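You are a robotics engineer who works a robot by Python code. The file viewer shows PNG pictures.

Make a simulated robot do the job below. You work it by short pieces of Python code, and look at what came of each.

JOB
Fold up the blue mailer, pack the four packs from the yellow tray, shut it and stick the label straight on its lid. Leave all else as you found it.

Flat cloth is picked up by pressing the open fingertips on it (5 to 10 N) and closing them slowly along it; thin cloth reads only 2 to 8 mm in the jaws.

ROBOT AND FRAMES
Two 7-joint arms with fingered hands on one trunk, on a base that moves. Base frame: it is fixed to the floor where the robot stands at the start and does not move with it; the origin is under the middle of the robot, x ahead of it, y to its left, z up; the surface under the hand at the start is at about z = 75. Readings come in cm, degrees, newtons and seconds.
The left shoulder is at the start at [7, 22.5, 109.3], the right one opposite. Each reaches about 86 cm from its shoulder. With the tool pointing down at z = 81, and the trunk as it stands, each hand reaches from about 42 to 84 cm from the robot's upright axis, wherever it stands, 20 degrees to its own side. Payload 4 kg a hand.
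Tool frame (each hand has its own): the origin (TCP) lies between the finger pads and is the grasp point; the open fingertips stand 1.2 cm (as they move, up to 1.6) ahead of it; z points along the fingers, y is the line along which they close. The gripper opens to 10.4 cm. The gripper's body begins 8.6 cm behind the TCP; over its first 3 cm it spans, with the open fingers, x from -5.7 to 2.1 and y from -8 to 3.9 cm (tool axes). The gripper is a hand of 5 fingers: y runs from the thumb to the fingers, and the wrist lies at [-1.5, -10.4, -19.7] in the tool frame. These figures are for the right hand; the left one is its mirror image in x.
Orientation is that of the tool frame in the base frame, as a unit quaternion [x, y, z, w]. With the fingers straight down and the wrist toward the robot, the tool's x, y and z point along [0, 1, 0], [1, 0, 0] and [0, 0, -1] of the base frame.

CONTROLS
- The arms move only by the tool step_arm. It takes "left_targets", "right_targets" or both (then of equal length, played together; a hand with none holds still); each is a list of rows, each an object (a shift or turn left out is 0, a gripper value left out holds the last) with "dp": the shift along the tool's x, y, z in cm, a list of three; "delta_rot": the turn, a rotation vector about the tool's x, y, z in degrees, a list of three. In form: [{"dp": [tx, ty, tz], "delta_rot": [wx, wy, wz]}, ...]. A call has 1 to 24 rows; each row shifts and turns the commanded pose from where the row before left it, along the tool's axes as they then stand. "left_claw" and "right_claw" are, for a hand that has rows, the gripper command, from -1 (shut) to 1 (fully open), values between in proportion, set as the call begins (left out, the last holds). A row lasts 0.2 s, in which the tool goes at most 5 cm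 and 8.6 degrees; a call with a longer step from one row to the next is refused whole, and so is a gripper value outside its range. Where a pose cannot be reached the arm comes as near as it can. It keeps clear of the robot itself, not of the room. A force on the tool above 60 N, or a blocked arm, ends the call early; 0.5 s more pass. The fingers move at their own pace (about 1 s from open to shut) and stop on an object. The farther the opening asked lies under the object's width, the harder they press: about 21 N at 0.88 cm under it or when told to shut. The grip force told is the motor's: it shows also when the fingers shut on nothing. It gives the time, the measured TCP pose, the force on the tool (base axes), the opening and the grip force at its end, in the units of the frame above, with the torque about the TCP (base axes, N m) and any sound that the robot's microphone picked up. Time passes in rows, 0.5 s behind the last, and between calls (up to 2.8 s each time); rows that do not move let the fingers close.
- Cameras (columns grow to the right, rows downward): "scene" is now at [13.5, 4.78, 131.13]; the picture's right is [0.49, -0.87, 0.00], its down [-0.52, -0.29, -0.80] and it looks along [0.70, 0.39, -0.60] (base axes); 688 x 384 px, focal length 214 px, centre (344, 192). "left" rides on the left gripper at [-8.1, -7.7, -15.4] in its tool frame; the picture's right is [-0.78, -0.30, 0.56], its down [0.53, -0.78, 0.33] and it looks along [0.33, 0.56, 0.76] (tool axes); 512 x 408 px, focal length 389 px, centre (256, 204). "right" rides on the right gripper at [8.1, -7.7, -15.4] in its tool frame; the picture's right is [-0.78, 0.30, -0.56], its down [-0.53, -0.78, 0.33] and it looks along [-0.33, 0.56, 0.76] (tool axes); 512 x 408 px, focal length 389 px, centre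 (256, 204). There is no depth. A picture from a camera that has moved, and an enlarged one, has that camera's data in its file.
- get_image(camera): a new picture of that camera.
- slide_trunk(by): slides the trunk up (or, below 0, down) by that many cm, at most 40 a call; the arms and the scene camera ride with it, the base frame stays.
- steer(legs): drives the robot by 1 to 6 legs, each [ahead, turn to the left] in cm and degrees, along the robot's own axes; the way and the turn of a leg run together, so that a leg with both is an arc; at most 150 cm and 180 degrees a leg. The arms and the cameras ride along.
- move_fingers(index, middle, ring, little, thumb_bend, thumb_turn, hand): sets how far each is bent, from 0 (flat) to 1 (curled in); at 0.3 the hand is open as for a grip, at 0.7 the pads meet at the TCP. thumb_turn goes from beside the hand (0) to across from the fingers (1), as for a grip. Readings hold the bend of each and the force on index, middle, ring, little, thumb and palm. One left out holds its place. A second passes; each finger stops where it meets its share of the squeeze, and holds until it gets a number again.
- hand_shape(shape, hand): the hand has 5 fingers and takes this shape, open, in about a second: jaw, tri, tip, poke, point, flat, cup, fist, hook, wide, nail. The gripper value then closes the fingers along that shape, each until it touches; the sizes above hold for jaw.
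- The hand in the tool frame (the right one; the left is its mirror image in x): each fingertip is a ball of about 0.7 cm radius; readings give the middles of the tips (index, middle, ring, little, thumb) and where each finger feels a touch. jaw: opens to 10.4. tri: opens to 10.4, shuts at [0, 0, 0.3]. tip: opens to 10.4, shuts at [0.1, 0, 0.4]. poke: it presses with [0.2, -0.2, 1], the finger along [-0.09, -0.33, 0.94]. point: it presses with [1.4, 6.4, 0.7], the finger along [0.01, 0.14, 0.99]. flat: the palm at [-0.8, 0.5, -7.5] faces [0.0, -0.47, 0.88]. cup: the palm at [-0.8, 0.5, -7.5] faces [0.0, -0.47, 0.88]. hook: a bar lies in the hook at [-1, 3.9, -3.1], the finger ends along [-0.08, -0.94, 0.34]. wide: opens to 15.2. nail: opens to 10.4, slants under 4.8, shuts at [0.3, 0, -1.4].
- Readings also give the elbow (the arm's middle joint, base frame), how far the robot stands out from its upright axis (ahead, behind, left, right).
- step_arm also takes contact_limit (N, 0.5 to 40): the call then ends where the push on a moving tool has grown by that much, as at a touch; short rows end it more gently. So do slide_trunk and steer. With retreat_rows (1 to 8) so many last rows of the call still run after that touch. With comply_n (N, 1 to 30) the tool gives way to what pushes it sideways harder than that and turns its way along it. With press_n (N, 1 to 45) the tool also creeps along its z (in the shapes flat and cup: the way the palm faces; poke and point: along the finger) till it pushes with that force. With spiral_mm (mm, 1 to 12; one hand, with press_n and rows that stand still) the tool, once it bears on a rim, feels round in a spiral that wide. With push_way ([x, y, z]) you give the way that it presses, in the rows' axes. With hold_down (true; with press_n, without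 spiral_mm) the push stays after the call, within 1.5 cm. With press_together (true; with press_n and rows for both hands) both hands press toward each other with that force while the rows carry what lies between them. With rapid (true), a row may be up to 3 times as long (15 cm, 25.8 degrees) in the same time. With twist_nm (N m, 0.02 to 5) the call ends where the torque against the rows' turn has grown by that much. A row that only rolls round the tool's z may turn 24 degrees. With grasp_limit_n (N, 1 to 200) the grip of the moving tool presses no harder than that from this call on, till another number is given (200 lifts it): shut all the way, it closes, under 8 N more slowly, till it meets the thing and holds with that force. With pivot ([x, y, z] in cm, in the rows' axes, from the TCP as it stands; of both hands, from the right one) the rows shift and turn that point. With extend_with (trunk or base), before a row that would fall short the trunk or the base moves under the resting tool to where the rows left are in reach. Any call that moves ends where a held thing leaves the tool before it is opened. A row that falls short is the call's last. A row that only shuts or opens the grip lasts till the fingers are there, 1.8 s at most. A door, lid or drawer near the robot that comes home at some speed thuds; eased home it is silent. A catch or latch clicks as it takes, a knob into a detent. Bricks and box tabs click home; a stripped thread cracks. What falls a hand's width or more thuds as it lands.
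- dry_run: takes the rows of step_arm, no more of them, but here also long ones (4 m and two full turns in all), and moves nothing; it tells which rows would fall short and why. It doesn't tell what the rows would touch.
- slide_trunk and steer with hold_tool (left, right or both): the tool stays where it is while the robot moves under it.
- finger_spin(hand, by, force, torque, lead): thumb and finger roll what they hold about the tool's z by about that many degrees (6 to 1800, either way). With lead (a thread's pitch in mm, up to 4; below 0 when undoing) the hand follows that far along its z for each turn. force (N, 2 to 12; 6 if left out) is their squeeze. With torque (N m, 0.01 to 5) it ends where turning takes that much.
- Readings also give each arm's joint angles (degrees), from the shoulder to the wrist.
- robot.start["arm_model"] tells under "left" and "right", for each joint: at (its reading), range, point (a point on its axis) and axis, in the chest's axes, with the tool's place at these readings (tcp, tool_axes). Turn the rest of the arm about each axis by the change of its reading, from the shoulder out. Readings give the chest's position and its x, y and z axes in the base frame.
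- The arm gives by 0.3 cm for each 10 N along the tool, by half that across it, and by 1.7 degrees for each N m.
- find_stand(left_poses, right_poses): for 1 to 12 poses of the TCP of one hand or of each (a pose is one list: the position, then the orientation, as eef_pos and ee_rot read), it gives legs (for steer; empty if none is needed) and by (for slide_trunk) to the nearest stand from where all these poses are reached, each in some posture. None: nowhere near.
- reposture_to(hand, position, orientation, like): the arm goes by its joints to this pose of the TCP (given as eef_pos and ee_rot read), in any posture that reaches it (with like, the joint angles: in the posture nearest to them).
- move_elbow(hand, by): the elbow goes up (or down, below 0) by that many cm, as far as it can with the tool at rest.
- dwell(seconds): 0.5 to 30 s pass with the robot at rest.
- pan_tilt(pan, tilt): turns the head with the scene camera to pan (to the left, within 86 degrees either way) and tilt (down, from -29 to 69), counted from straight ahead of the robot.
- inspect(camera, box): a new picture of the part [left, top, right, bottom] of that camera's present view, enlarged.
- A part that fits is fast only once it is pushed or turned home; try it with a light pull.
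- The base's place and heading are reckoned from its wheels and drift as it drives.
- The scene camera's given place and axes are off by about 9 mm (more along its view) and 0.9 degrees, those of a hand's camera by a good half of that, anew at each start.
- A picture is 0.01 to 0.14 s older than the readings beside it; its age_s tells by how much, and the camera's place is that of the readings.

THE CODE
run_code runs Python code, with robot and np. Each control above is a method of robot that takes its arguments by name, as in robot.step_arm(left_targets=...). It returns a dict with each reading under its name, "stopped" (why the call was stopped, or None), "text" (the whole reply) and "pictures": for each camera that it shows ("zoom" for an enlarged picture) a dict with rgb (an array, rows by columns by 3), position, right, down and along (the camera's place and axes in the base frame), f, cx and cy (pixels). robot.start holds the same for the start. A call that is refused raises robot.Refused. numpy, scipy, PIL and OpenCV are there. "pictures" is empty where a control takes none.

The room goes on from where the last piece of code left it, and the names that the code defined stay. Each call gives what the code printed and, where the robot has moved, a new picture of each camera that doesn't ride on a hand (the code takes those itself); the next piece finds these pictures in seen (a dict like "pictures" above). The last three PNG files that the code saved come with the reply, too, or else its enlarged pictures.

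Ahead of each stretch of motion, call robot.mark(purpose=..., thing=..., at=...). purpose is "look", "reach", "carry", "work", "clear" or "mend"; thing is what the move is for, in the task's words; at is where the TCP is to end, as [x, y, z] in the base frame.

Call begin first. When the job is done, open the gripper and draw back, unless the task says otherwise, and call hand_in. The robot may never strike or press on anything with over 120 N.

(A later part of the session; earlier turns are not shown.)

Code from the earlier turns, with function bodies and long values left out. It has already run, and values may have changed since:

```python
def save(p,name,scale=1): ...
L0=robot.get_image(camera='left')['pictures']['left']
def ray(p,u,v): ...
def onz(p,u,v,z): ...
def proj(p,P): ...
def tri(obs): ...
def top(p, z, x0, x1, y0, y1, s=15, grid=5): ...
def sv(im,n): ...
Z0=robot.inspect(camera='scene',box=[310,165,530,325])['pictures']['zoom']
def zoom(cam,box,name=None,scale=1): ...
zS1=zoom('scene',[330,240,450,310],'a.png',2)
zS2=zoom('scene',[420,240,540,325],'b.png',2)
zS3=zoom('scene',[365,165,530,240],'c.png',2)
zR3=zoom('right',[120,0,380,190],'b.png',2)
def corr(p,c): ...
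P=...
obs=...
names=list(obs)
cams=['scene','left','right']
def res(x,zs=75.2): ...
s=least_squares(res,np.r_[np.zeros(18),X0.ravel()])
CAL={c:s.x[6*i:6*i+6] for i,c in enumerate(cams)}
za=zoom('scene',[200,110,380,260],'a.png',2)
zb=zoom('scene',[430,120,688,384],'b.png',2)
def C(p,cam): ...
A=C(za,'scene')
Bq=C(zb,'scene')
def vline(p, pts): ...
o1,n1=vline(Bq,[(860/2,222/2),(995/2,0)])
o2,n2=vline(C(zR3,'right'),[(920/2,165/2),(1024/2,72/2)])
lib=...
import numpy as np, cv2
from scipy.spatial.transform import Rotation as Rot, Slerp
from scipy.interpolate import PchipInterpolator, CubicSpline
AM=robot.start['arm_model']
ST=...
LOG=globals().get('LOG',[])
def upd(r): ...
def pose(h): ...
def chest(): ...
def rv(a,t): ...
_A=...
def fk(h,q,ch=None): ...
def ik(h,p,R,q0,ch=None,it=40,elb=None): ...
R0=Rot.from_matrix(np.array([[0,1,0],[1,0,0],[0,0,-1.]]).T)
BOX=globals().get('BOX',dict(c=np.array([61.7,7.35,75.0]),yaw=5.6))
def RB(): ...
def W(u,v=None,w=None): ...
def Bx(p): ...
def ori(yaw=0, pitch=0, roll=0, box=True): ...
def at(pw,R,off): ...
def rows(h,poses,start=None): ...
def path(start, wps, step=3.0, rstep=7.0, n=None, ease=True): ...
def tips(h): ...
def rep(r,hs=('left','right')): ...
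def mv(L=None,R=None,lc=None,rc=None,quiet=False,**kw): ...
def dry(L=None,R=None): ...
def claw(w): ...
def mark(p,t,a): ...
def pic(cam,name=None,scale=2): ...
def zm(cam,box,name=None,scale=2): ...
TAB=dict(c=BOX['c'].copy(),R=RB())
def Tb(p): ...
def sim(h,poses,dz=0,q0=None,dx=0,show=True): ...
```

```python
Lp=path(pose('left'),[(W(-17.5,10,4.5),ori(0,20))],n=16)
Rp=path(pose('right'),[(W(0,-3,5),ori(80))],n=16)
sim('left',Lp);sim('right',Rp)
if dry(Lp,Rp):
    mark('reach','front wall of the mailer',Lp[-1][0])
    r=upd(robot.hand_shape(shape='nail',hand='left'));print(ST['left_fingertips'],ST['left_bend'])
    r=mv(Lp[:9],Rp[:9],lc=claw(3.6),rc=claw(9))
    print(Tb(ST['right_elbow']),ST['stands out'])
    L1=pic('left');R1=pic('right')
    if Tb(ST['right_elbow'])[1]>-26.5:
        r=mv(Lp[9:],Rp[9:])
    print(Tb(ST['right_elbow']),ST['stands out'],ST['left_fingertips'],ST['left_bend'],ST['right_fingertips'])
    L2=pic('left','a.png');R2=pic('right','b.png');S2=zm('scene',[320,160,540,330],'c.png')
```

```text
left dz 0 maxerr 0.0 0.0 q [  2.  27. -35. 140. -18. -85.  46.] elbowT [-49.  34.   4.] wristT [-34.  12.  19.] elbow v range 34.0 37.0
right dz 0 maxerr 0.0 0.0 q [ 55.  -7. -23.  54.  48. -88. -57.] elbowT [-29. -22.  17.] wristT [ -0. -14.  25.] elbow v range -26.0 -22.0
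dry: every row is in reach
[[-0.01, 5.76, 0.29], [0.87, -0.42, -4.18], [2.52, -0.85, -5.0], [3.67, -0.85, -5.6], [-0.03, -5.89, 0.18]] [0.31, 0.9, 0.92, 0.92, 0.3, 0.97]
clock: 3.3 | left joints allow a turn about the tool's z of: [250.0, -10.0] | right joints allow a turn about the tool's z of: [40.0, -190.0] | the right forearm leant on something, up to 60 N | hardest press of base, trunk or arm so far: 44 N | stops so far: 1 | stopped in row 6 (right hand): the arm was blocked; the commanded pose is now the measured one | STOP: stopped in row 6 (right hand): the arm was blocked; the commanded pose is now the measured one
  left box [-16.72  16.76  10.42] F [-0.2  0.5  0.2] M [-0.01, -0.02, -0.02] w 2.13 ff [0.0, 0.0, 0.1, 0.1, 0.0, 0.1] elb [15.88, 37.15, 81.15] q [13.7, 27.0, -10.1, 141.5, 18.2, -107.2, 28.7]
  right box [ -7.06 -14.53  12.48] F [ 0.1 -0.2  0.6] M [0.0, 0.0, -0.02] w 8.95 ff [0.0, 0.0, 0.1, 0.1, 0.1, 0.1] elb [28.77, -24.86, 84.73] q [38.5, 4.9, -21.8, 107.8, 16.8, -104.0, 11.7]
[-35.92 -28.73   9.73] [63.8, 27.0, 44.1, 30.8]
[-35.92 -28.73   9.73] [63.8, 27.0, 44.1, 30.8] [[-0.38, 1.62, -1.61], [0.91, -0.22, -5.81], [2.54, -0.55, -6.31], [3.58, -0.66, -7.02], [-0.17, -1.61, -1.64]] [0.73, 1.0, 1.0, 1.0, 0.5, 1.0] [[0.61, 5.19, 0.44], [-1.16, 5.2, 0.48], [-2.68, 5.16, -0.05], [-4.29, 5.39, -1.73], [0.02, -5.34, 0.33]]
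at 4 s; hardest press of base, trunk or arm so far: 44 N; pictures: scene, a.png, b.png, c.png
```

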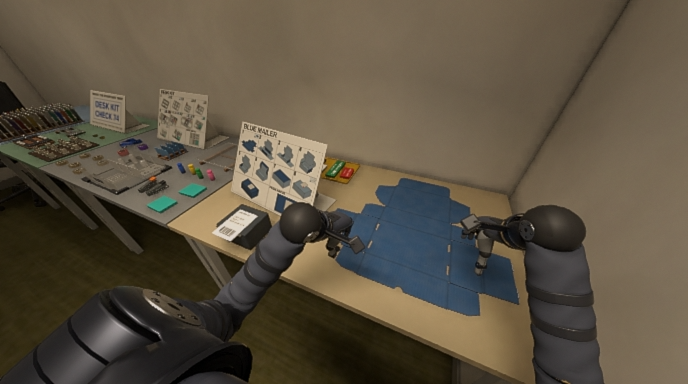

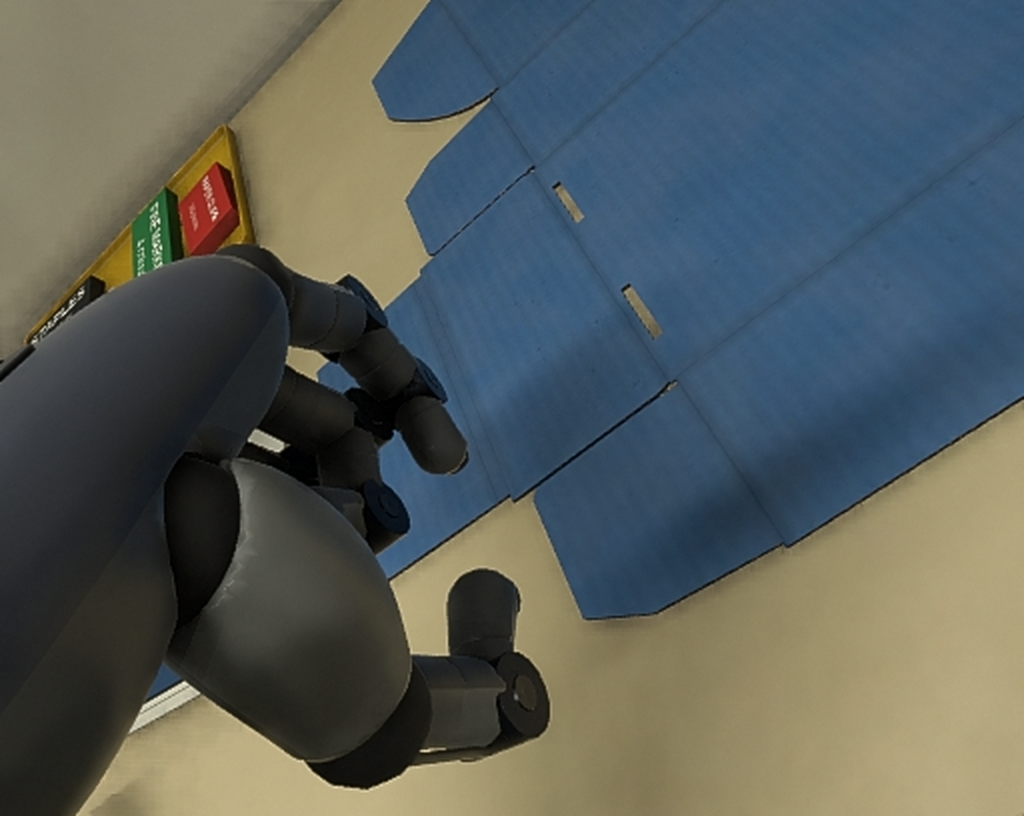

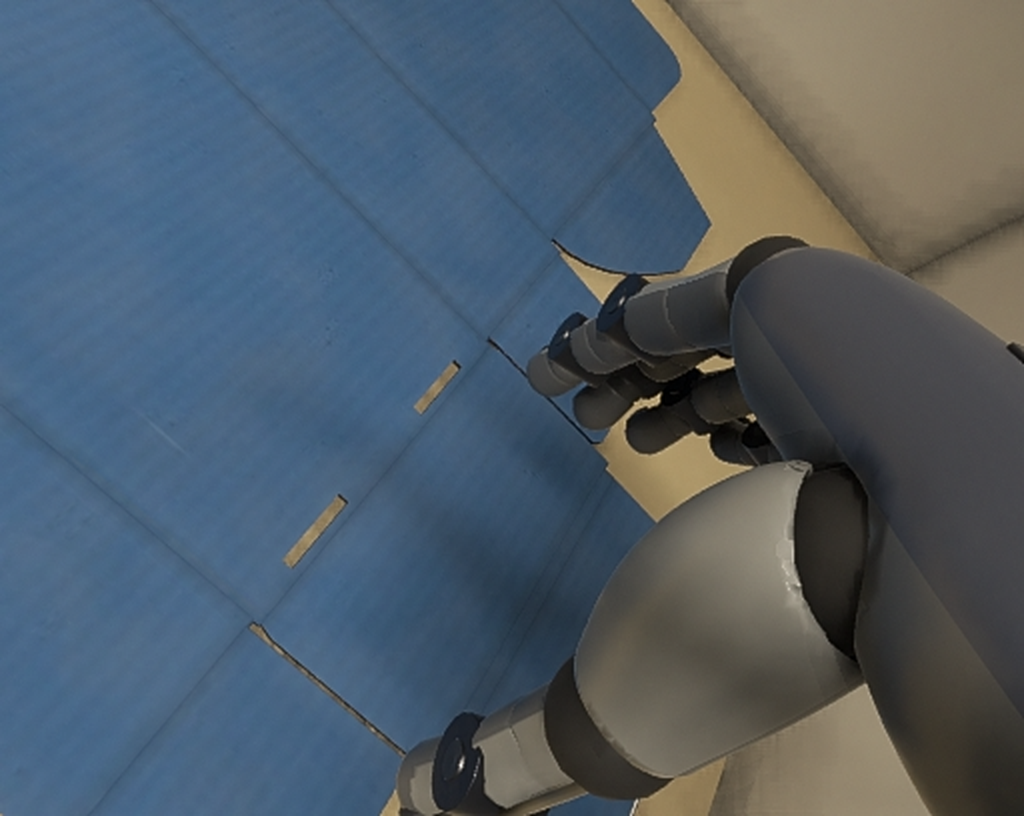

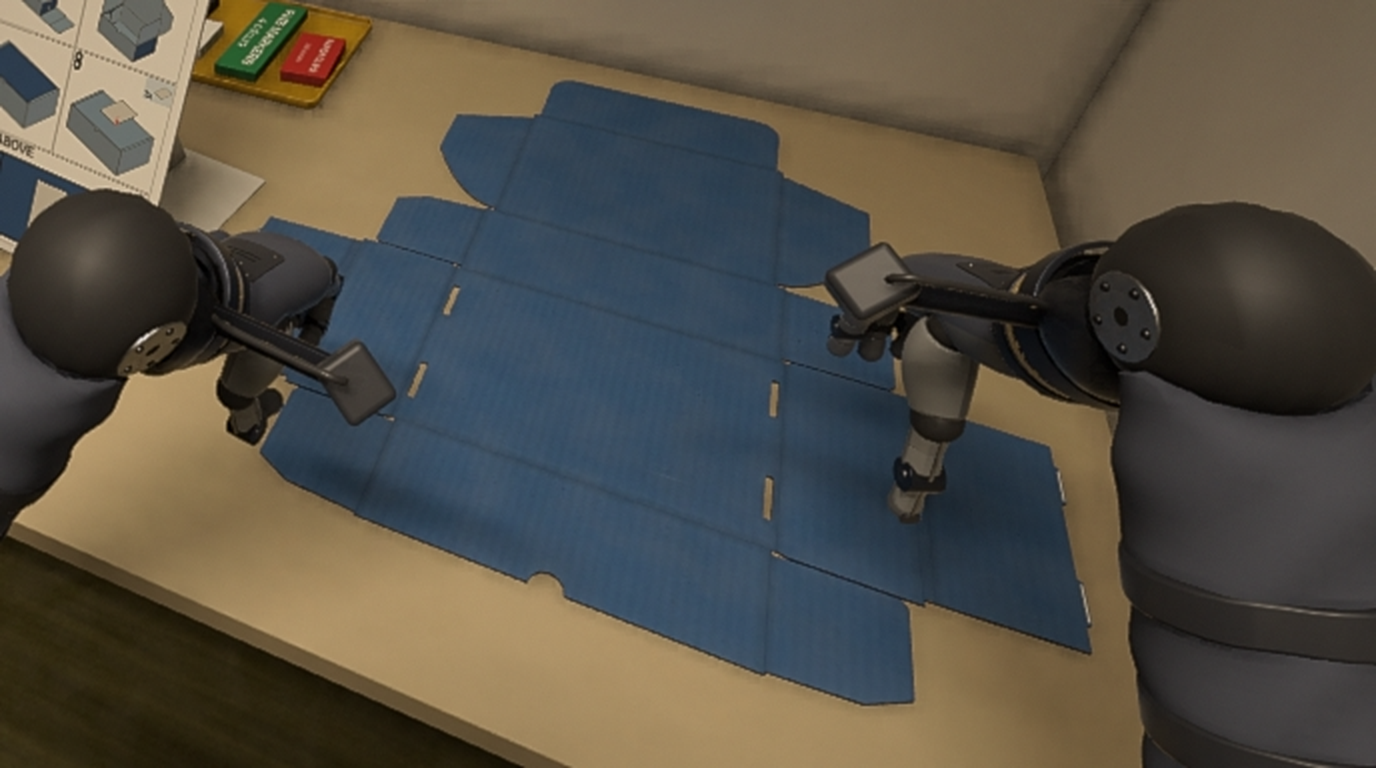

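```python
zc1=zm('scene',[255,165,325,225],'a.png')
zn=zm('left',[170,170,300,390],'b.png')
S_before=zm('scene',[310,165,530,325])
mark('look','floor and side wall, then the mailer',ST['right_eef_pos'])
r=upd(robot.pan_tilt(pan=-8,tilt=54));rep(r)
S3=pic('scene','c.png');print({k:v for k,v in S3.items() if k!='rgb'})
```

```text
clock: 5.1 | hardest press of base, trunk or arm so far: 44 N | stops so far: 1  
  left box [-16.72  16.79  10.41] F [ 0.1  0.2 -0.4] M [-0.03, 0.0, 0.01] w 3.54 ff [0.1, 0.1, 0.0, 0.0, 0.0, 0.0] elb [15.88, 37.15, 81.15] q [13.7, 27.0, -10.1, 141.5, 18.2, -107.2, 28.7]
  right box [ -7.04 -14.51  12.46] F [-0.6 -1.   0.6] M [0.01, -0.01, 0.01] w 8.95 ff [0.1, 0.0, 0.1, 0.1, 0.1, 0.0] elb [28.65, -24.63, 84.57] q [38.5, 4.9, -21.9, 107.8, 16.8, -104.0, 11.7]
{'position': array([ 11.8 ,  -1.09, 129.59]), 'right': array([-0.14, -0.99, -0.  ]), 'down': array([-0.81,  0.11, -0.58]), 'along': array([ 0.57, -0.08, -0.82]), 'f': 214.0, 'cx': 344.0, 'cy': 192.0, 'age_s': 0.083}
at 5 s; hardest press of base, trunk or arm so far: 44 N; pictures: scene, a.png, b.png, c.png
```

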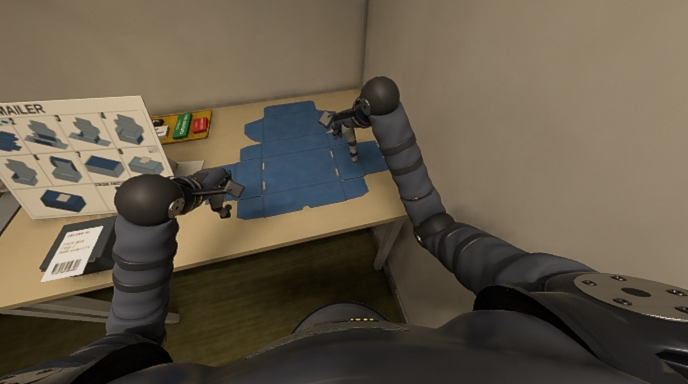

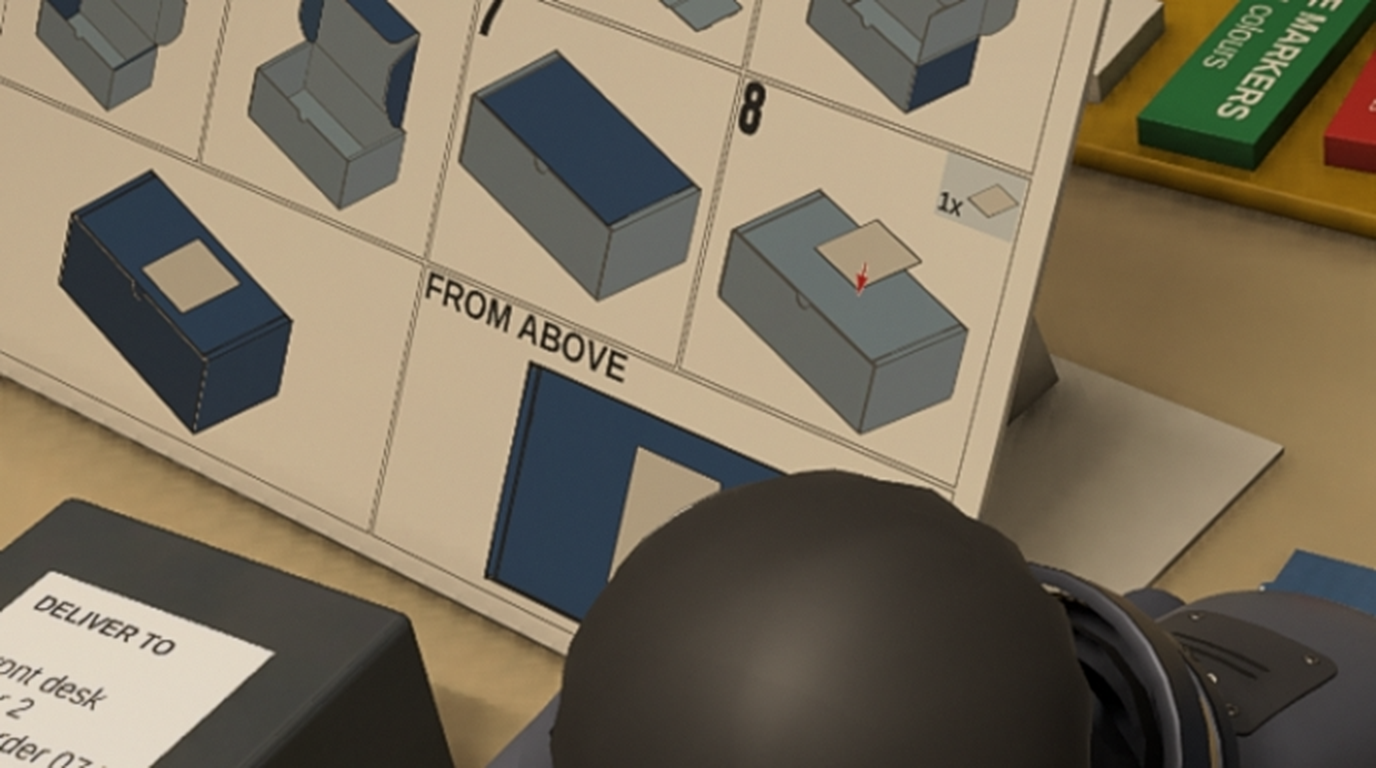

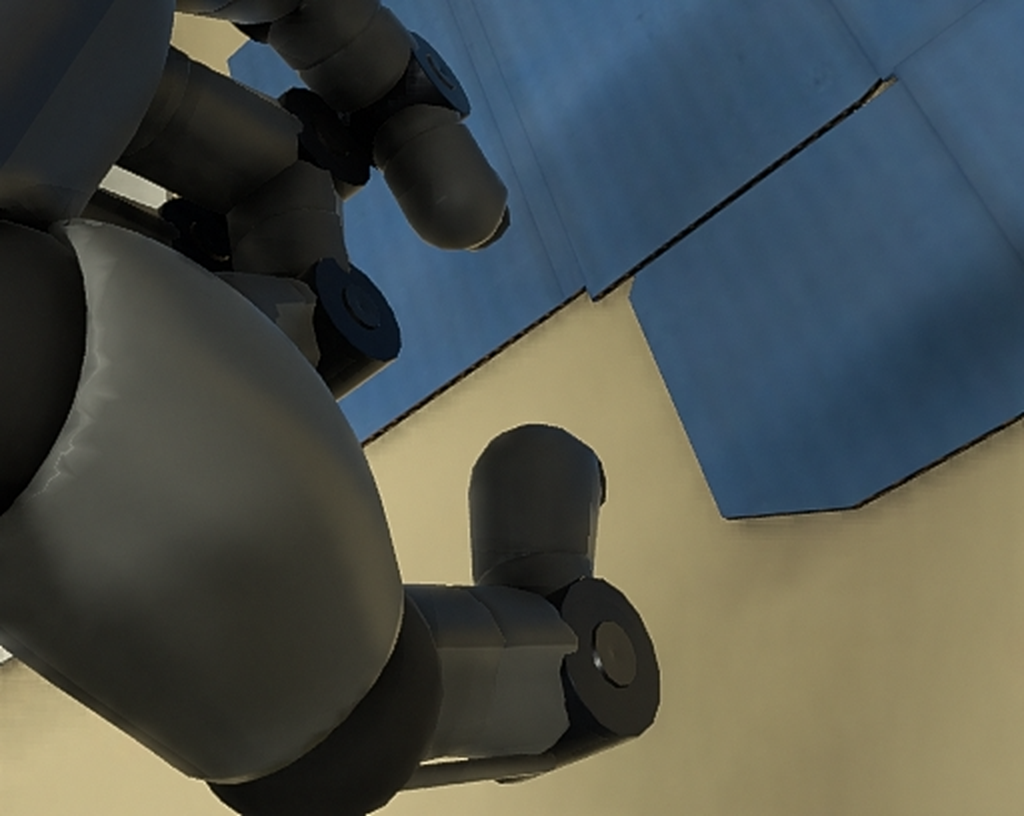

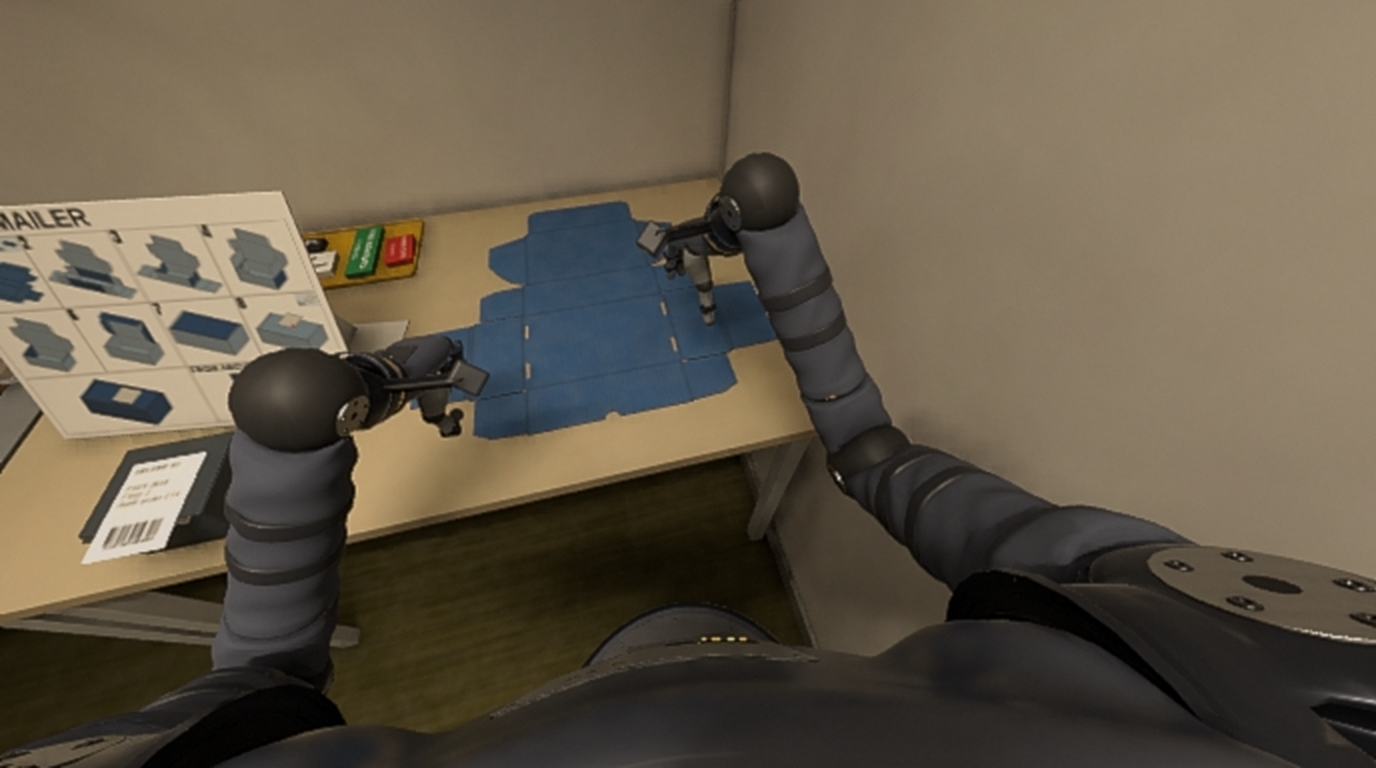

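```python
def sweep(legs,pts):
    x,y,th=ST['robot x, y, heading'];th=np.radians(th);R2=lambda t:np.array([[np.cos(t),-np.sin(t)],[np.sin(t),np.cos(t)]])
    loc={k:R2(-th)@(np.array(v[:2])-[x,y]) for k,v in pts.items()};p=np.array([x,y])
    for d,a in legs:
        for i in range(20):
            th+=np.radians(a)/40;p=p+d/20*np.array([np.cos(th),np.sin(th)]);th+=np.radians(a)/40
            if i%5==4: print('%5.1f'%np.degrees(th),'axis',Tb([*p,75])[:2].round(0),{k:Tb([*(p+R2(th)@v),75])[:2].round(0).tolist() for k,v in loc.items()})
legs=[[-5,6],[-28,0],[19,36],[19,-36.3]]
sweep(legs,{'Lh':ST['left_eef_pos'],'Le':ST['left_elbow'],'Rh':ST['right_eef_pos'],'Re':ST['right_elbow'],'Rs':[7,-22.5]})
print(ST['robot x, y, heading'])
# card and dispenser from the two head poses
zd=zm('scene',[0,85,220,290],'a.png')
```

```text
1.4 axis [-63.  -1.] {'Lh': [-18.0, 18.0], 'Le': [-45.0, 35.0], 'Rh': [-8.0, -13.0], 'Re': [-37.0, -28.0], 'Rs': [-58.0, -24.0]}
  2.9 axis [-65.  -1.] {'Lh': [-20.0, 19.0], 'Le': [-47.0, 35.0], 'Rh': [-9.0, -11.0], 'Re': [-37.0, -27.0], 'Rs': [-59.0, -24.0]}
  4.4 axis [-66.  -1.] {'Lh': [-22.0, 21.0], 'Le': [-49.0, 36.0], 'Rh': [-10.0, -10.0], 'Re': [-38.0, -26.0], 'Rs': [-59.0, -24.0]}
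  5.9 axis [-67.  -1.] {'Lh': [-24.0, 22.0], 'Le': [-52.0, 36.0], 'Rh': [-11.0, -8.0], 'Re': [-38.0, -25.0], 'Rs': [-60.0, -23.0]}
  5.9 axis [-74.  -1.] {'Lh': [-31.0, 22.0], 'Le': [-59.0, 36.0], 'Rh': [-18.0, -8.0], 'Re': [-45.0, -25.0], 'Rs': [-67.0, -23.0]}
  5.9 axis [-81.  -1.] {'Lh': [-38.0, 22.0], 'Le': [-66.0, 36.0], 'Rh': [-25.0, -9.0], 'Re': [-52.0, -25.0], 'Rs': [-74.0, -23.0]}
  5.9 axis [-88.  -1.] {'Lh': [-45.0, 22.0], 'Le': [-73.0, 36.0], 'Rh': [-32.0, -9.0], 'Re': [-59.0, -25.0], 'Rs': [-81.0, -24.0]}
  5.9 axis [-95.  -1.] {'Lh': [-52.0, 22.0], 'Le': [-80.0, 36.0], 'Rh': [-39.0, -9.0], 'Re': [-66.0, -26.0], 'Rs': [-88.0, -24.0]}
 14.9 axis [-90.  -1.] {'Lh': [-51.0, 28.0], 'Le': [-81.0, 39.0], 'Rh': [-34.0, 1.0], 'Re': [-58.0, -20.0], 'Rs': [-80.0, -22.0]}
 23.9 axis [-86.   0.] {'Lh': [-52.0, 35.0], 'Le': [-82.0, 41.0], 'Rh': [-30.0, 11.0], 'Re': [-51.0, -14.0], 'Rs': [-72.0, -19.0]}
 32.9 axis [-81.   2.] {'Lh': [-53.0, 42.0], 'Le': [-84.0, 42.0], 'Rh': [-28.0, 21.0], 'Re': [-45.0, -6.0], 'Rs': [-65.0, -15.0]}
 41.9 axis [-77.   5.] {'Lh': [-56.0, 48.0], 'Le': [-87.0, 44.0], 'Rh': [-28.0, 32.0], 'Re': [-40.0, 2.0], 'Rs': [-58.0, -9.0]}
 32.8 axis [-73.   7.] {'Lh': [-45.0, 47.0], 'Le': [-76.0, 47.0], 'Rh': [-20.0, 26.0], 'Re': [-37.0, -2.0], 'Rs': [-57.0, -10.0]}
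 23.8 axis [-69.   9.] {'Lh': [-35.0, 44.0], 'Le': [-66.0, 49.0], 'Rh': [-13.0, 19.0], 'Re': [-34.0, -5.0], 'Rs': [-55.0, -10.0]}
 14.7 axis [-64.  10.] {'Lh': [-25.0, 39.0], 'Le': [-55.0, 49.0], 'Rh': [-8.0, 11.0], 'Re': [-32.0, -10.0], 'Rs': [-54.0, -11.0]}
  5.6 axis [-60.  10.] {'Lh': [-16.0, 33.0], 'Le': [-44.0, 48.0], 'Rh': [-3.0, 3.0], 'Re': [-31.0, -14.0], 'Rs': [-53.0, -12.0]}
[0.09, -0.16, -0.1]
at 5 s; hardest press of base, trunk or arm so far: 44 N; pictures: a.png
```

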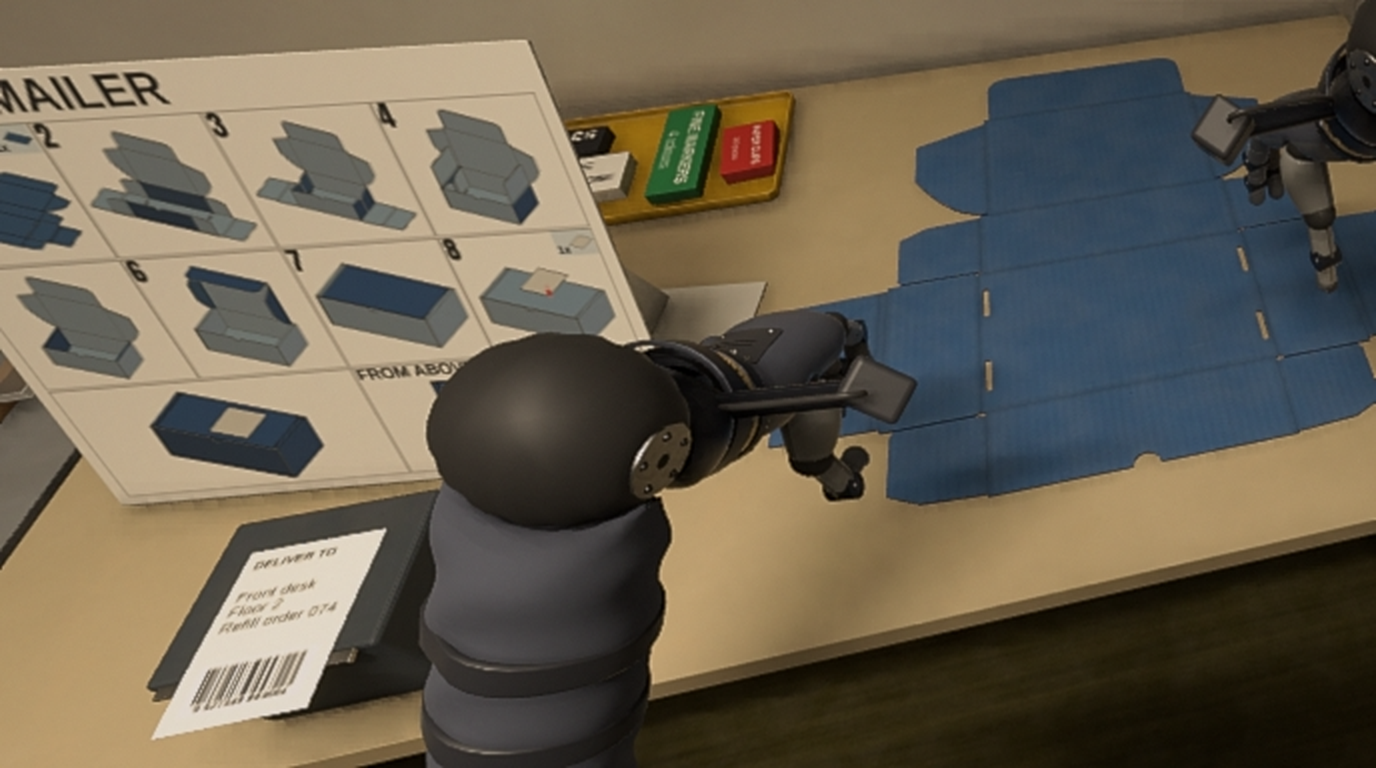

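```python
mark('mend','room for the right elbow from the side wall',W(-3,3,12.5))
r=upd(robot.steer(legs=legs));rep(r);print(ST['robot x, y, heading'],ST['stands out'],ST['chest position'])
L3=pic('left','a.png');R3=pic('right','b.png');S4=zm('scene',[230,80,450,250],'c.png')
```

```text
clock: 11.3 | hardest press of base, trunk or arm so far: 44 N | stops so far: 1  
  left box [-15.79  32.13  10.37] F [-0.1  0.1 -0.1] M [-0.03, 0.0, -0.02] w 3.56 ff [0.1, 0.0, 0.0, 0.0, 0.0, 0.0] elb [14.4, 50.21, 81.1] q [13.7, 27.0, -10.3, 141.5, 18.1, -107.2, 28.7]
  right box [-3.39  1.87 12.49] F [ 0.4 -0.4  0.5] M [-0.01, -0.01, 0.02] w 8.95 ff [0.0, 0.0, 0.0, 0.0, 0.1, 0.0] elb [32.37, -9.95, 84.83] q [38.5, 4.9, -21.9, 107.8, 16.8, -103.9, 11.7]
[1.71, 11.91, 4.7] [63.8, 27.0, 44.0, 30.8] [1.59, 12.06, 109.38]
at 11 s; hardest press of base, trunk or arm so far: 44 N; pictures: scene, a.png, b.png, c.png
```

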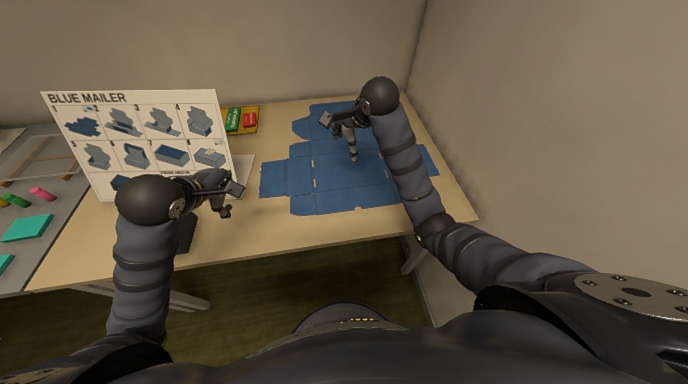

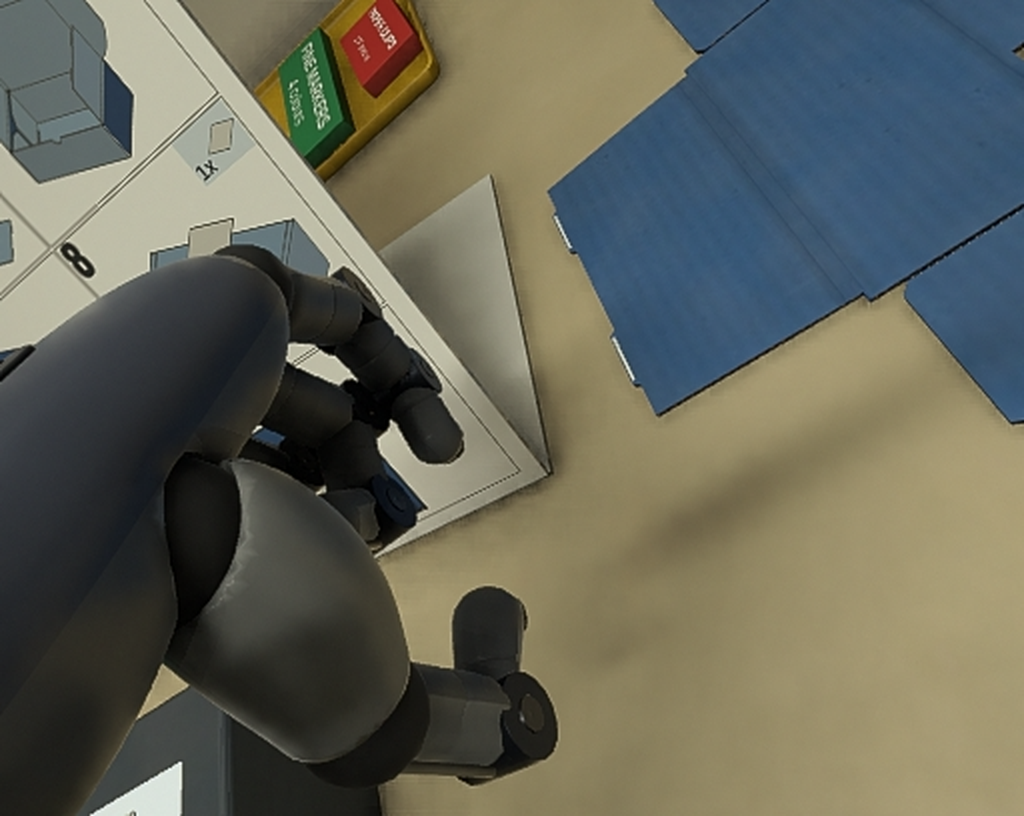

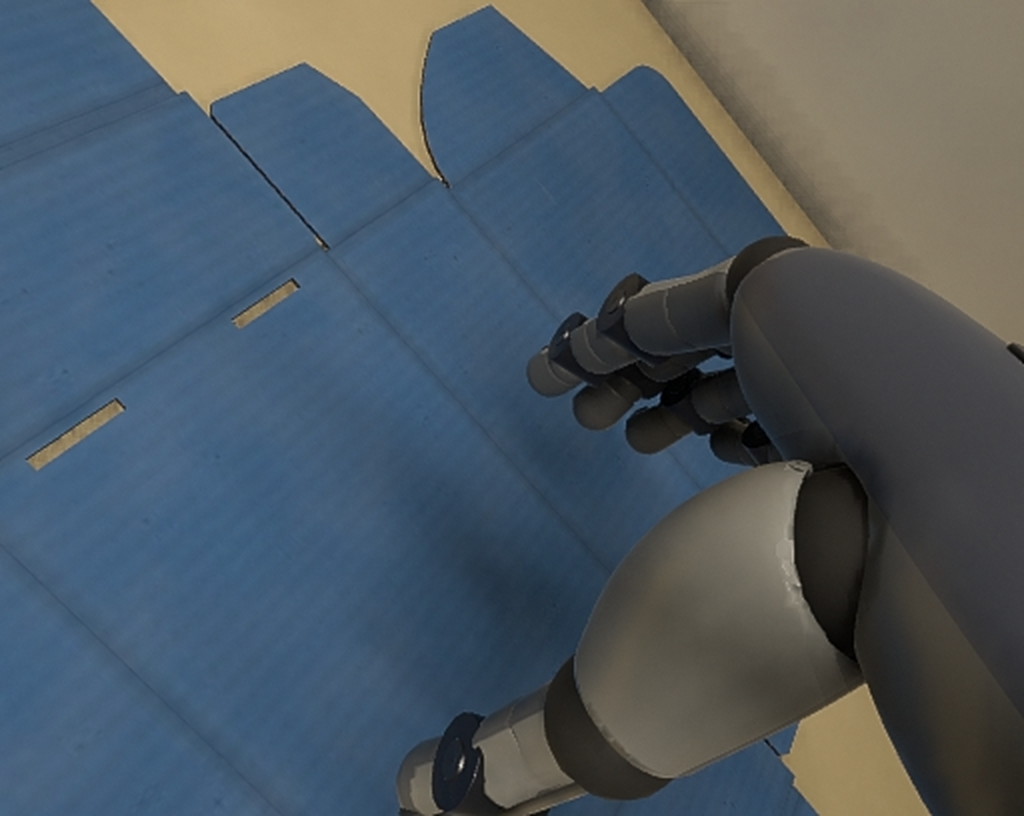

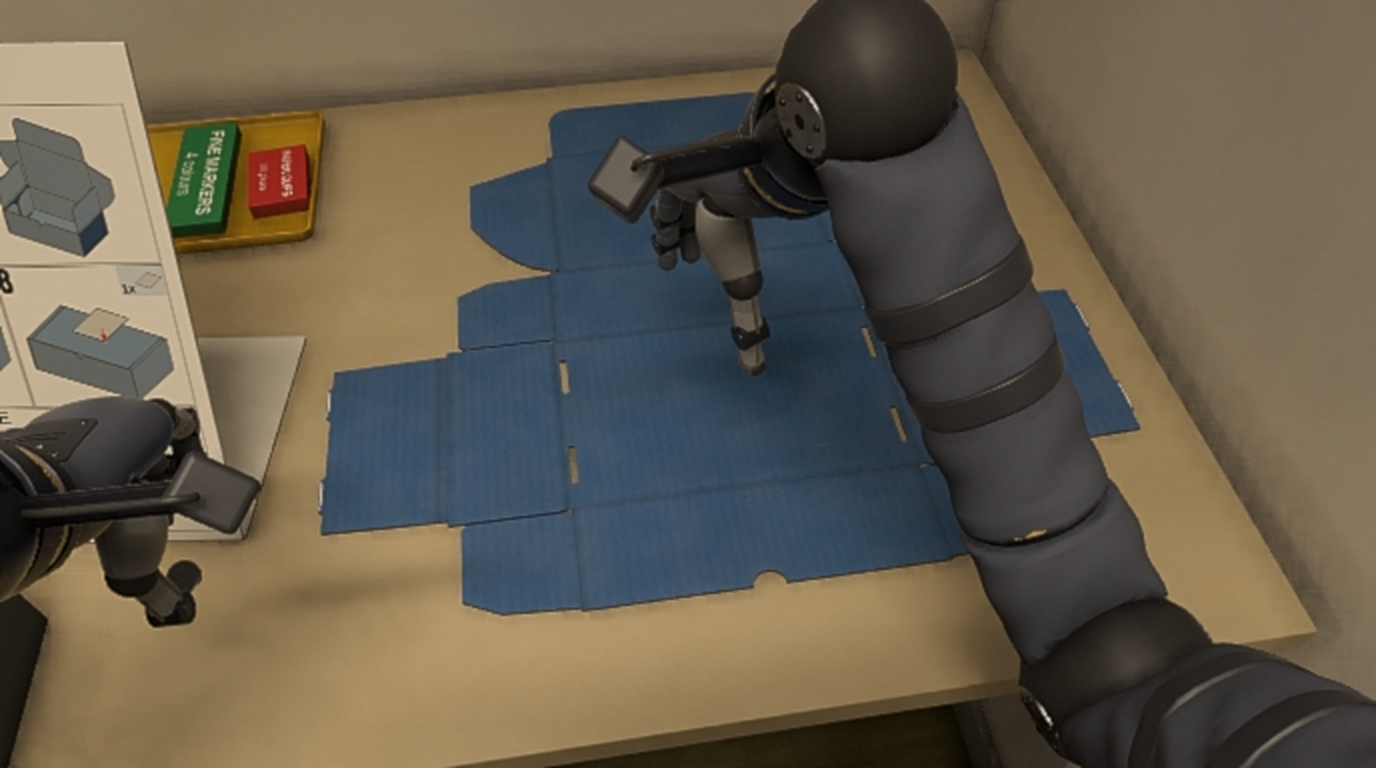

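```python
lib2=r'''
from scipy.ndimage import map_coordinates, gaussian_filter
from scipy.optimize import least_squares
DIM=globals().get('DIM',dict(a=8.2,b=12.55,fw=16.23,fv=12.34,ear=19.93,so=20.81,sp=21.42,inn=29.35,lc=16.55,lv=11.57,df=18.72,le=32.7,tk=40.3,t=0.18))
ANG=['F','B','lid','tuck']+[k+s for s in 'LR' for k in('eF','eB','S','sp','in','d')]
def panels(ang,D=None):
    D=D or DIM;a,b=D['a'],D['b'];g=lambda k:np.radians(ang.get(k,0));t=D['t']
    def H(T,p,ax,th):
        M=np.eye(4);M[:3,:3]=rv(ax,th);p=np.array([p[0],p[1],t/2]);M[:3,3]=p-M[:3,:3]@p;return T@M
    I=np.eye(4);out={}
    out['base']=(I,[(-a,-b),(a,-b),(a,b),(-a,b)],[0,0,0,0])
    TF=H(I,(-a,0),[0,1,0],g('F'));fv=D['fv'];fw=D['fw']
    out['F']=(TF,[(-fw,-fv),(-a,-fv),(-a,fv),(-fw,fv),(-fw,1.1),(-fw+.75,.75),(-fw+1.05,0),(-fw+.75,-.75),(-fw,-1.1)],[0,0,0,1,0,0,0,0,1])
    TB=H(I,(a,0),[0,-1,0],g('B'));lc=D['lc'];lv=D['lv'];le=D['le'];tk=D['tk']
    out['B']=(TB,[(a,-fv),(lc-.2,-fv),(lc,-lv),(lc,lv),(lc-.2,fv),(a,fv)],[0]*6)
    TL=H(TB,(lc,0),[0,-1,0],g('lid'));out['lid']=(TL,[(lc,-lv),(le,-lv),(le,lv),(lc,lv)],[0]*4)
    TT=H(TL,(le,0),[0,-1,0],g('tuck'));out['tuck']=(TT,[(le,-11.25),(tk-2,-10.95),(tk-.6,-10.3),(tk,-8.9),(tk,8.9),(tk-.6,10.3),(tk-2,10.95),(le,11.25)],[1,0,0,1,0,0,1,0])
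    for n,s in(('L',1),('R',-1)):
        m=lambda P:[(u,v*s) for u,v in P];e=D['ear'];ax=[s,0,0]
        ep=[(a+.25,fv),(a+.25,e-.45),(a+.7,e),(fw-1.78,e),(fw-.5,e-2.5),(fw-.2,fv)]
        out['eF'+n]=(H(TF,(0,s*fv),ax,g('eF'+n)),m([(-u,v) for u,v in ep]),[0,0,1,1,1,0])
        out['eB'+n]=(H(TB,(0,s*fv),ax,g('eB'+n)),m(ep),[0,0,1,1,1,0])
        TS=H(I,(0,s*b),ax,g('S'+n));so,sp,inn=D['so'],D['sp'],D['inn']
        out['S'+n]=(TS,m([(-8.25,b),(-8.25,so),(8.25,so),(8.25,b)]),[0]*4)
        T2=H(TS,(0,s*so),ax,g('sp'+n));out['sp'+n]=(T2,m([(-7.9,so),(-7.9,sp),(7.9,sp),(7.9,so)]),[0]*4)
        T3=H(T2,(0,s*sp),ax,g('in'+n));out['in'+n]=(T3,m([(-7.9,sp),(-7.53,inn),(-5.9,inn),(-5.8,inn+.3),(-2.8,inn+.3),(-2.7,inn),(2.7,inn),(2.8,inn+.3),(5.8,inn+.3),(5.9,inn),(7.53,inn),(7.9,sp)]),[1,1,0,0,0,1,0,0,0,1,1,0])
        df=D['df']
        out['d'+n]=(H(TL,(0,s*lv),ax,g('d'+n)),m([(lc+.05,lv),(lc+.5,lv+1.6),(lc+1.5,lv+3.2),(lc+3.4,lv+5.1),(23.2,df),(29.0,df),(le-.85,lv)]),[0,0,0,0,1,1,0])
    return out
def bT(box):
    M=np.eye(4);M[:3,:3]=Rot.from_euler('z',box['yaw'],degrees=True).as_matrix();M[:3,3]=box['c'];return M
def pp(name,u,v,h=None,ang=None):
    # point of a panel (flat coordinates, h over its underside) in box coordinates
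    T=panels(ang if ang is not None else AN)[name][0];return (T@[u,v,DIM['t'] if h is None else h,1])[:3]
def draw(p,ang=None,box=None,scale=2,name='a.png',only=None,pts=None):
    ang=AN if ang is None else ang;box=box or BOX
    im=cv2.resize(np.array(p['rgb']).astype(np.uint8),None,fx=scale,fy=scale,interpolation=cv2.INTER_CUBIC)
    for k,(T,Pl,_) in panels(ang).items():
        if only and k not in only: continue
        X=(bT(box)@T@np.array([[u,v,DIM['t'],1] for u,v in Pl]).T).T[:,:3]
        if ((X-p['position'])@p['along']).min()<2: continue
        cv2.polylines(im,[(proj(p,X)*scale*16-8).astype(np.int32)],True,(255,230,0),1,cv2.LINE_AA,4)
    for X in (pts if pts is not None else []): cv2.circle(im,tuple((proj(p,X)*scale).astype(int).tolist()),4,(255,0,0),1)
    if name: sv(im,name)
    return im
def samples(ang,D=None):
    S=[];N=[]
    for k,(T,Pl,fl) in panels(ang,D).items():
        Pl=np.array(Pl,float);c=Pl.mean(0);t=(D or DIM)['t']
        ed=[(Pl[i],Pl[(i+1)%len(Pl)],c,1) for i in range(len(Pl)) if fl[i]]
        if k=='base':
            for su in(1,-1):
                for s_ in(1,-1):
                    q=np.array([(2.62,11.73),(6,11.73),(6,12.18),(2.62,12.18)])*[su,s_]
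                    ed+=[(q[i],q[(i+1)%4],q.mean(0),-1) for i in range(4)]
        for A,B,cc,sg in ed:
            d=B-A;n=np.array([d[1],-d[0]])/np.linalg.norm(d);n*=np.sign(n@((A+B)/2-cc))*sg
            for f in((0.5,) if np.linalg.norm(d)<0.8 else (.15,.32,.5,.68,.85)):
                x=A+d*f;S.append((T@[*x,t,1])[:3]);N.append(T[:3,:3]@[*n,0])
    return np.array(S),np.array(N)
def findedges(p,X,Nw,rad):
    im=np.array(p['rgb']).astype(float);sig=gaussian_filter(im[...,2]-im[...,0],0.6)
    uv=proj(p,X);n=proj(p,X+Nw*0.05)-uv
    tg=proj(p,X+np.cross(Nw,[0,0,1])*0.05)-uv;tg/=np.linalg.norm(tg,axis=1)[:,None]+1e-9;n=n-tg*(n*tg).sum(1)[:,None];n/=np.linalg.norm(n,axis=1)[:,None]+1e-9
    s=np.arange(-rad-2,rad+4.01,0.25);out=[]
    for i in range(len(X)):
        q=uv[i]+s[:,None]*n[i]
        if q.min()<1 or q[:,0].max()>im.shape[1]-1 or q[:,1].max()>im.shape[0]-1 or (X[i]-p['position'])@p['along']<3: continue
        f=map_coordinates(sig,[q[:,1]-.5,q[:,0]-.5],order=1)
        j=np.where((f[:-1]>8)&(f[1:]<=8))[0]
        if len(j)==0: continue
        j=j[np.argmin(abs(s[j]))]
        if abs(s[j])>rad or f[max(0,j-10):j+1].max()<22 or f[j:j+22].min()>-28: continue
        out.append((i,*(q[j]+(q[j+1]-q[j])*(f[j]-8)/(f[j]-f[j+1])),*n[i]))
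    return np.array(out).reshape(-1,5)
'''
open('lib2.py','w').write(lib2);exec(lib2)
AN={}
def uncorr(p,c):
    R2=np.stack([p['right'],p['down'],p['along']],1);R=R2@Rot.from_rotvec(np.radians(c[3:6])).as_matrix().T
    q=dict(p);q['right'],q['down'],q['along']=R.T;q['position']=p['position']-R@c[:3];return q
IM=[(L0,'left',0),(R0,'right',0),(Z0,'scene',0),(uncorr(L2,CAL['left']),'left',0),(uncorr(R2,CAL['right']),'right',0),(S2['raw'],'scene',0),(zd['raw'],'scene',0),(zS1,'scene',0),(zS2,'scene',0),(zS3,'scene',0),
    (uncorr(L3,CAL['left']),'left',1),(uncorr(R3,CAL['right']),'right',1),(S4['raw'],'scene',1)]
ims=[draw(corr(p,CAL[c]),name=None,scale=1.3) for p,c,k in IM[-3:]]
sv(np.hstack(ims[:2]),'a.png');sv(ims[2],'b.png')
```

```text
at 11 s; hardest press of base, trunk or arm so far: 44 N; pictures: a.png, b.png
```

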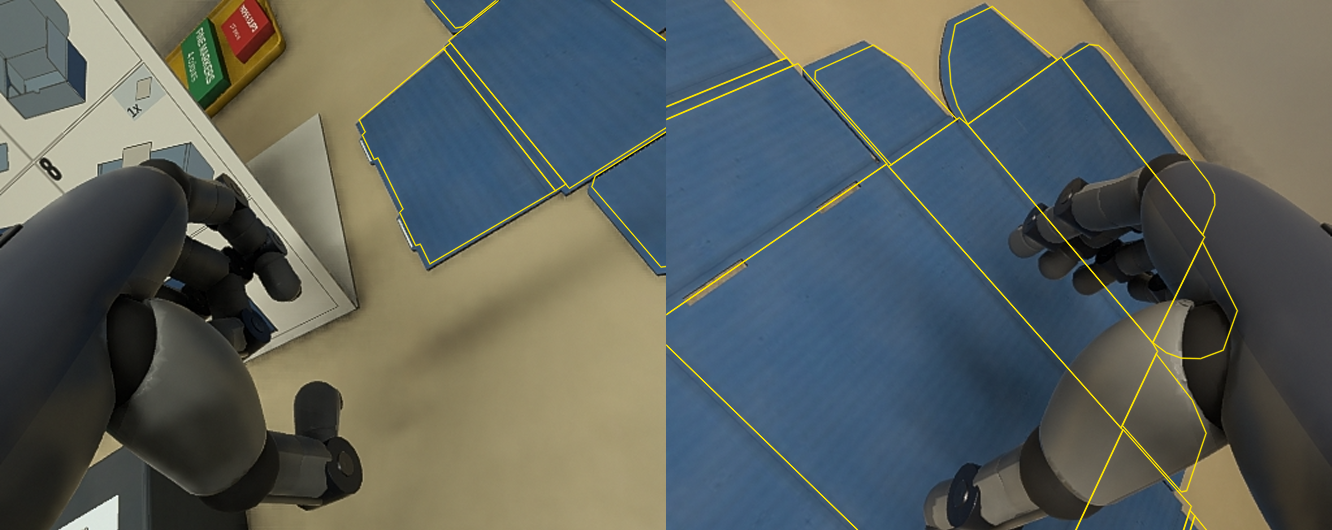

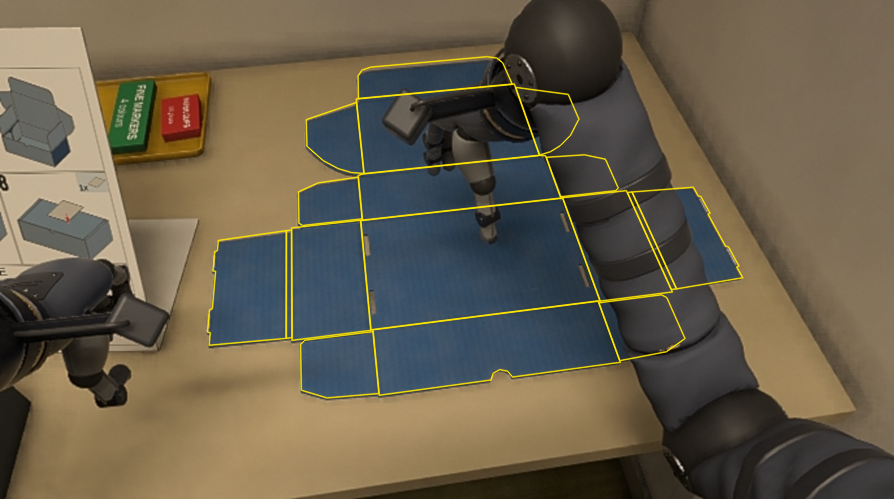

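```python
dk=['fw','ear','inn','df','tk'];ak=['F','B','lid','tuck','eFL','eFR','eBL','eBR','SL','SR','inL','inR','dL','dR']
x=np.r_[CAL['scene'],CAL['left'],CAL['right'],BOX['c'][:2],BOX['yaw'],BOX['c'][:2],BOX['yaw'],75.0,[DIM[k] for k in dk],np.zeros(len(ak))]
def unpack(x):
    Cc={c:x[6*i:6*i+6] for i,c in enumerate(cams)}
    bs=[dict(c=np.r_[x[18+3*k:20+3*k],x[24]],yaw=x[20+3*k]) for k in(0,1)]
    D=dict(DIM);D.update(zip(dk,x[25:25+len(dk)]));return Cc,bs,D,dict(zip(ak,x[25+len(dk):]))
for radcm in (0.8,0.5,0.3,0.2):
    Cc,bs,D,an=unpack(x);S,N=samples(an,D);E=[]
    for p,c,k in IM:
        T=bT(bs[k]);q=corr(p,Cc[c]);X=S@T[:3,:3].T+T[:3,3]
        E.append(findedges(q,X,N@T[:3,:3].T,max(2,radcm*p['f']/(40 if c!='scene' else 80))))
    def f(x):
        Cc,bs,D,an=unpack(x);S,N=samples(an,D);r=[]
        for (p,c,k),e in zip(IM,E):
            T=bT(bs[k]);X=S[e[:,0].astype(int)]@T[:3,:3].T+T[:3,3]
            r+=list(((proj(corr(p,Cc[c]),X)-e[:,1:3])*e[:,3:5]).sum(1)/0.8)
        r+=list(Cc['scene']/[.45,.45,.7,.52,.52,.52])+list(Cc['left']/[.27,.27,.4,.3,.3,.3])+list(Cc['right']/[.27,.27,.4,.3,.3,.3])+[(x[24]-75)/0.5]+list(x[25+len(dk):]/4)
        return np.array(r)
    s=least_squares(f,x,loss='soft_l1',max_nfev=15);x=s.x
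    print([len(e) for e in E],np.sqrt(np.mean(s.fun**2)))
Cc,bs,D,an=unpack(x);print(Cc,bs,{k:round(D[k],2) for k in dk},{k:round(v,1) for k,v in an.items()})
sd=np.sqrt(np.diag(np.linalg.inv(s.jac.T@s.jac)));print(sd)
```

```text
Traceback (most recent call last):
  File "code18", line 11, in <module>
    T=bT(bs[k]);q=corr(p,Cc[c]);X=S@T[:3,:3].T+T[:3,3]
                  ~~~~^^^^^^^^^
  File "code8", line 4, in corr
    q=dict(p);R=np.stack([p['right'],p['down'],p['along']],1).astype(float)
TypeError: Single rotation is not subscriptable.
at 11 s; hardest press of base, trunk or arm so far: 44 N; pictures: none, as the robot has not moved
```

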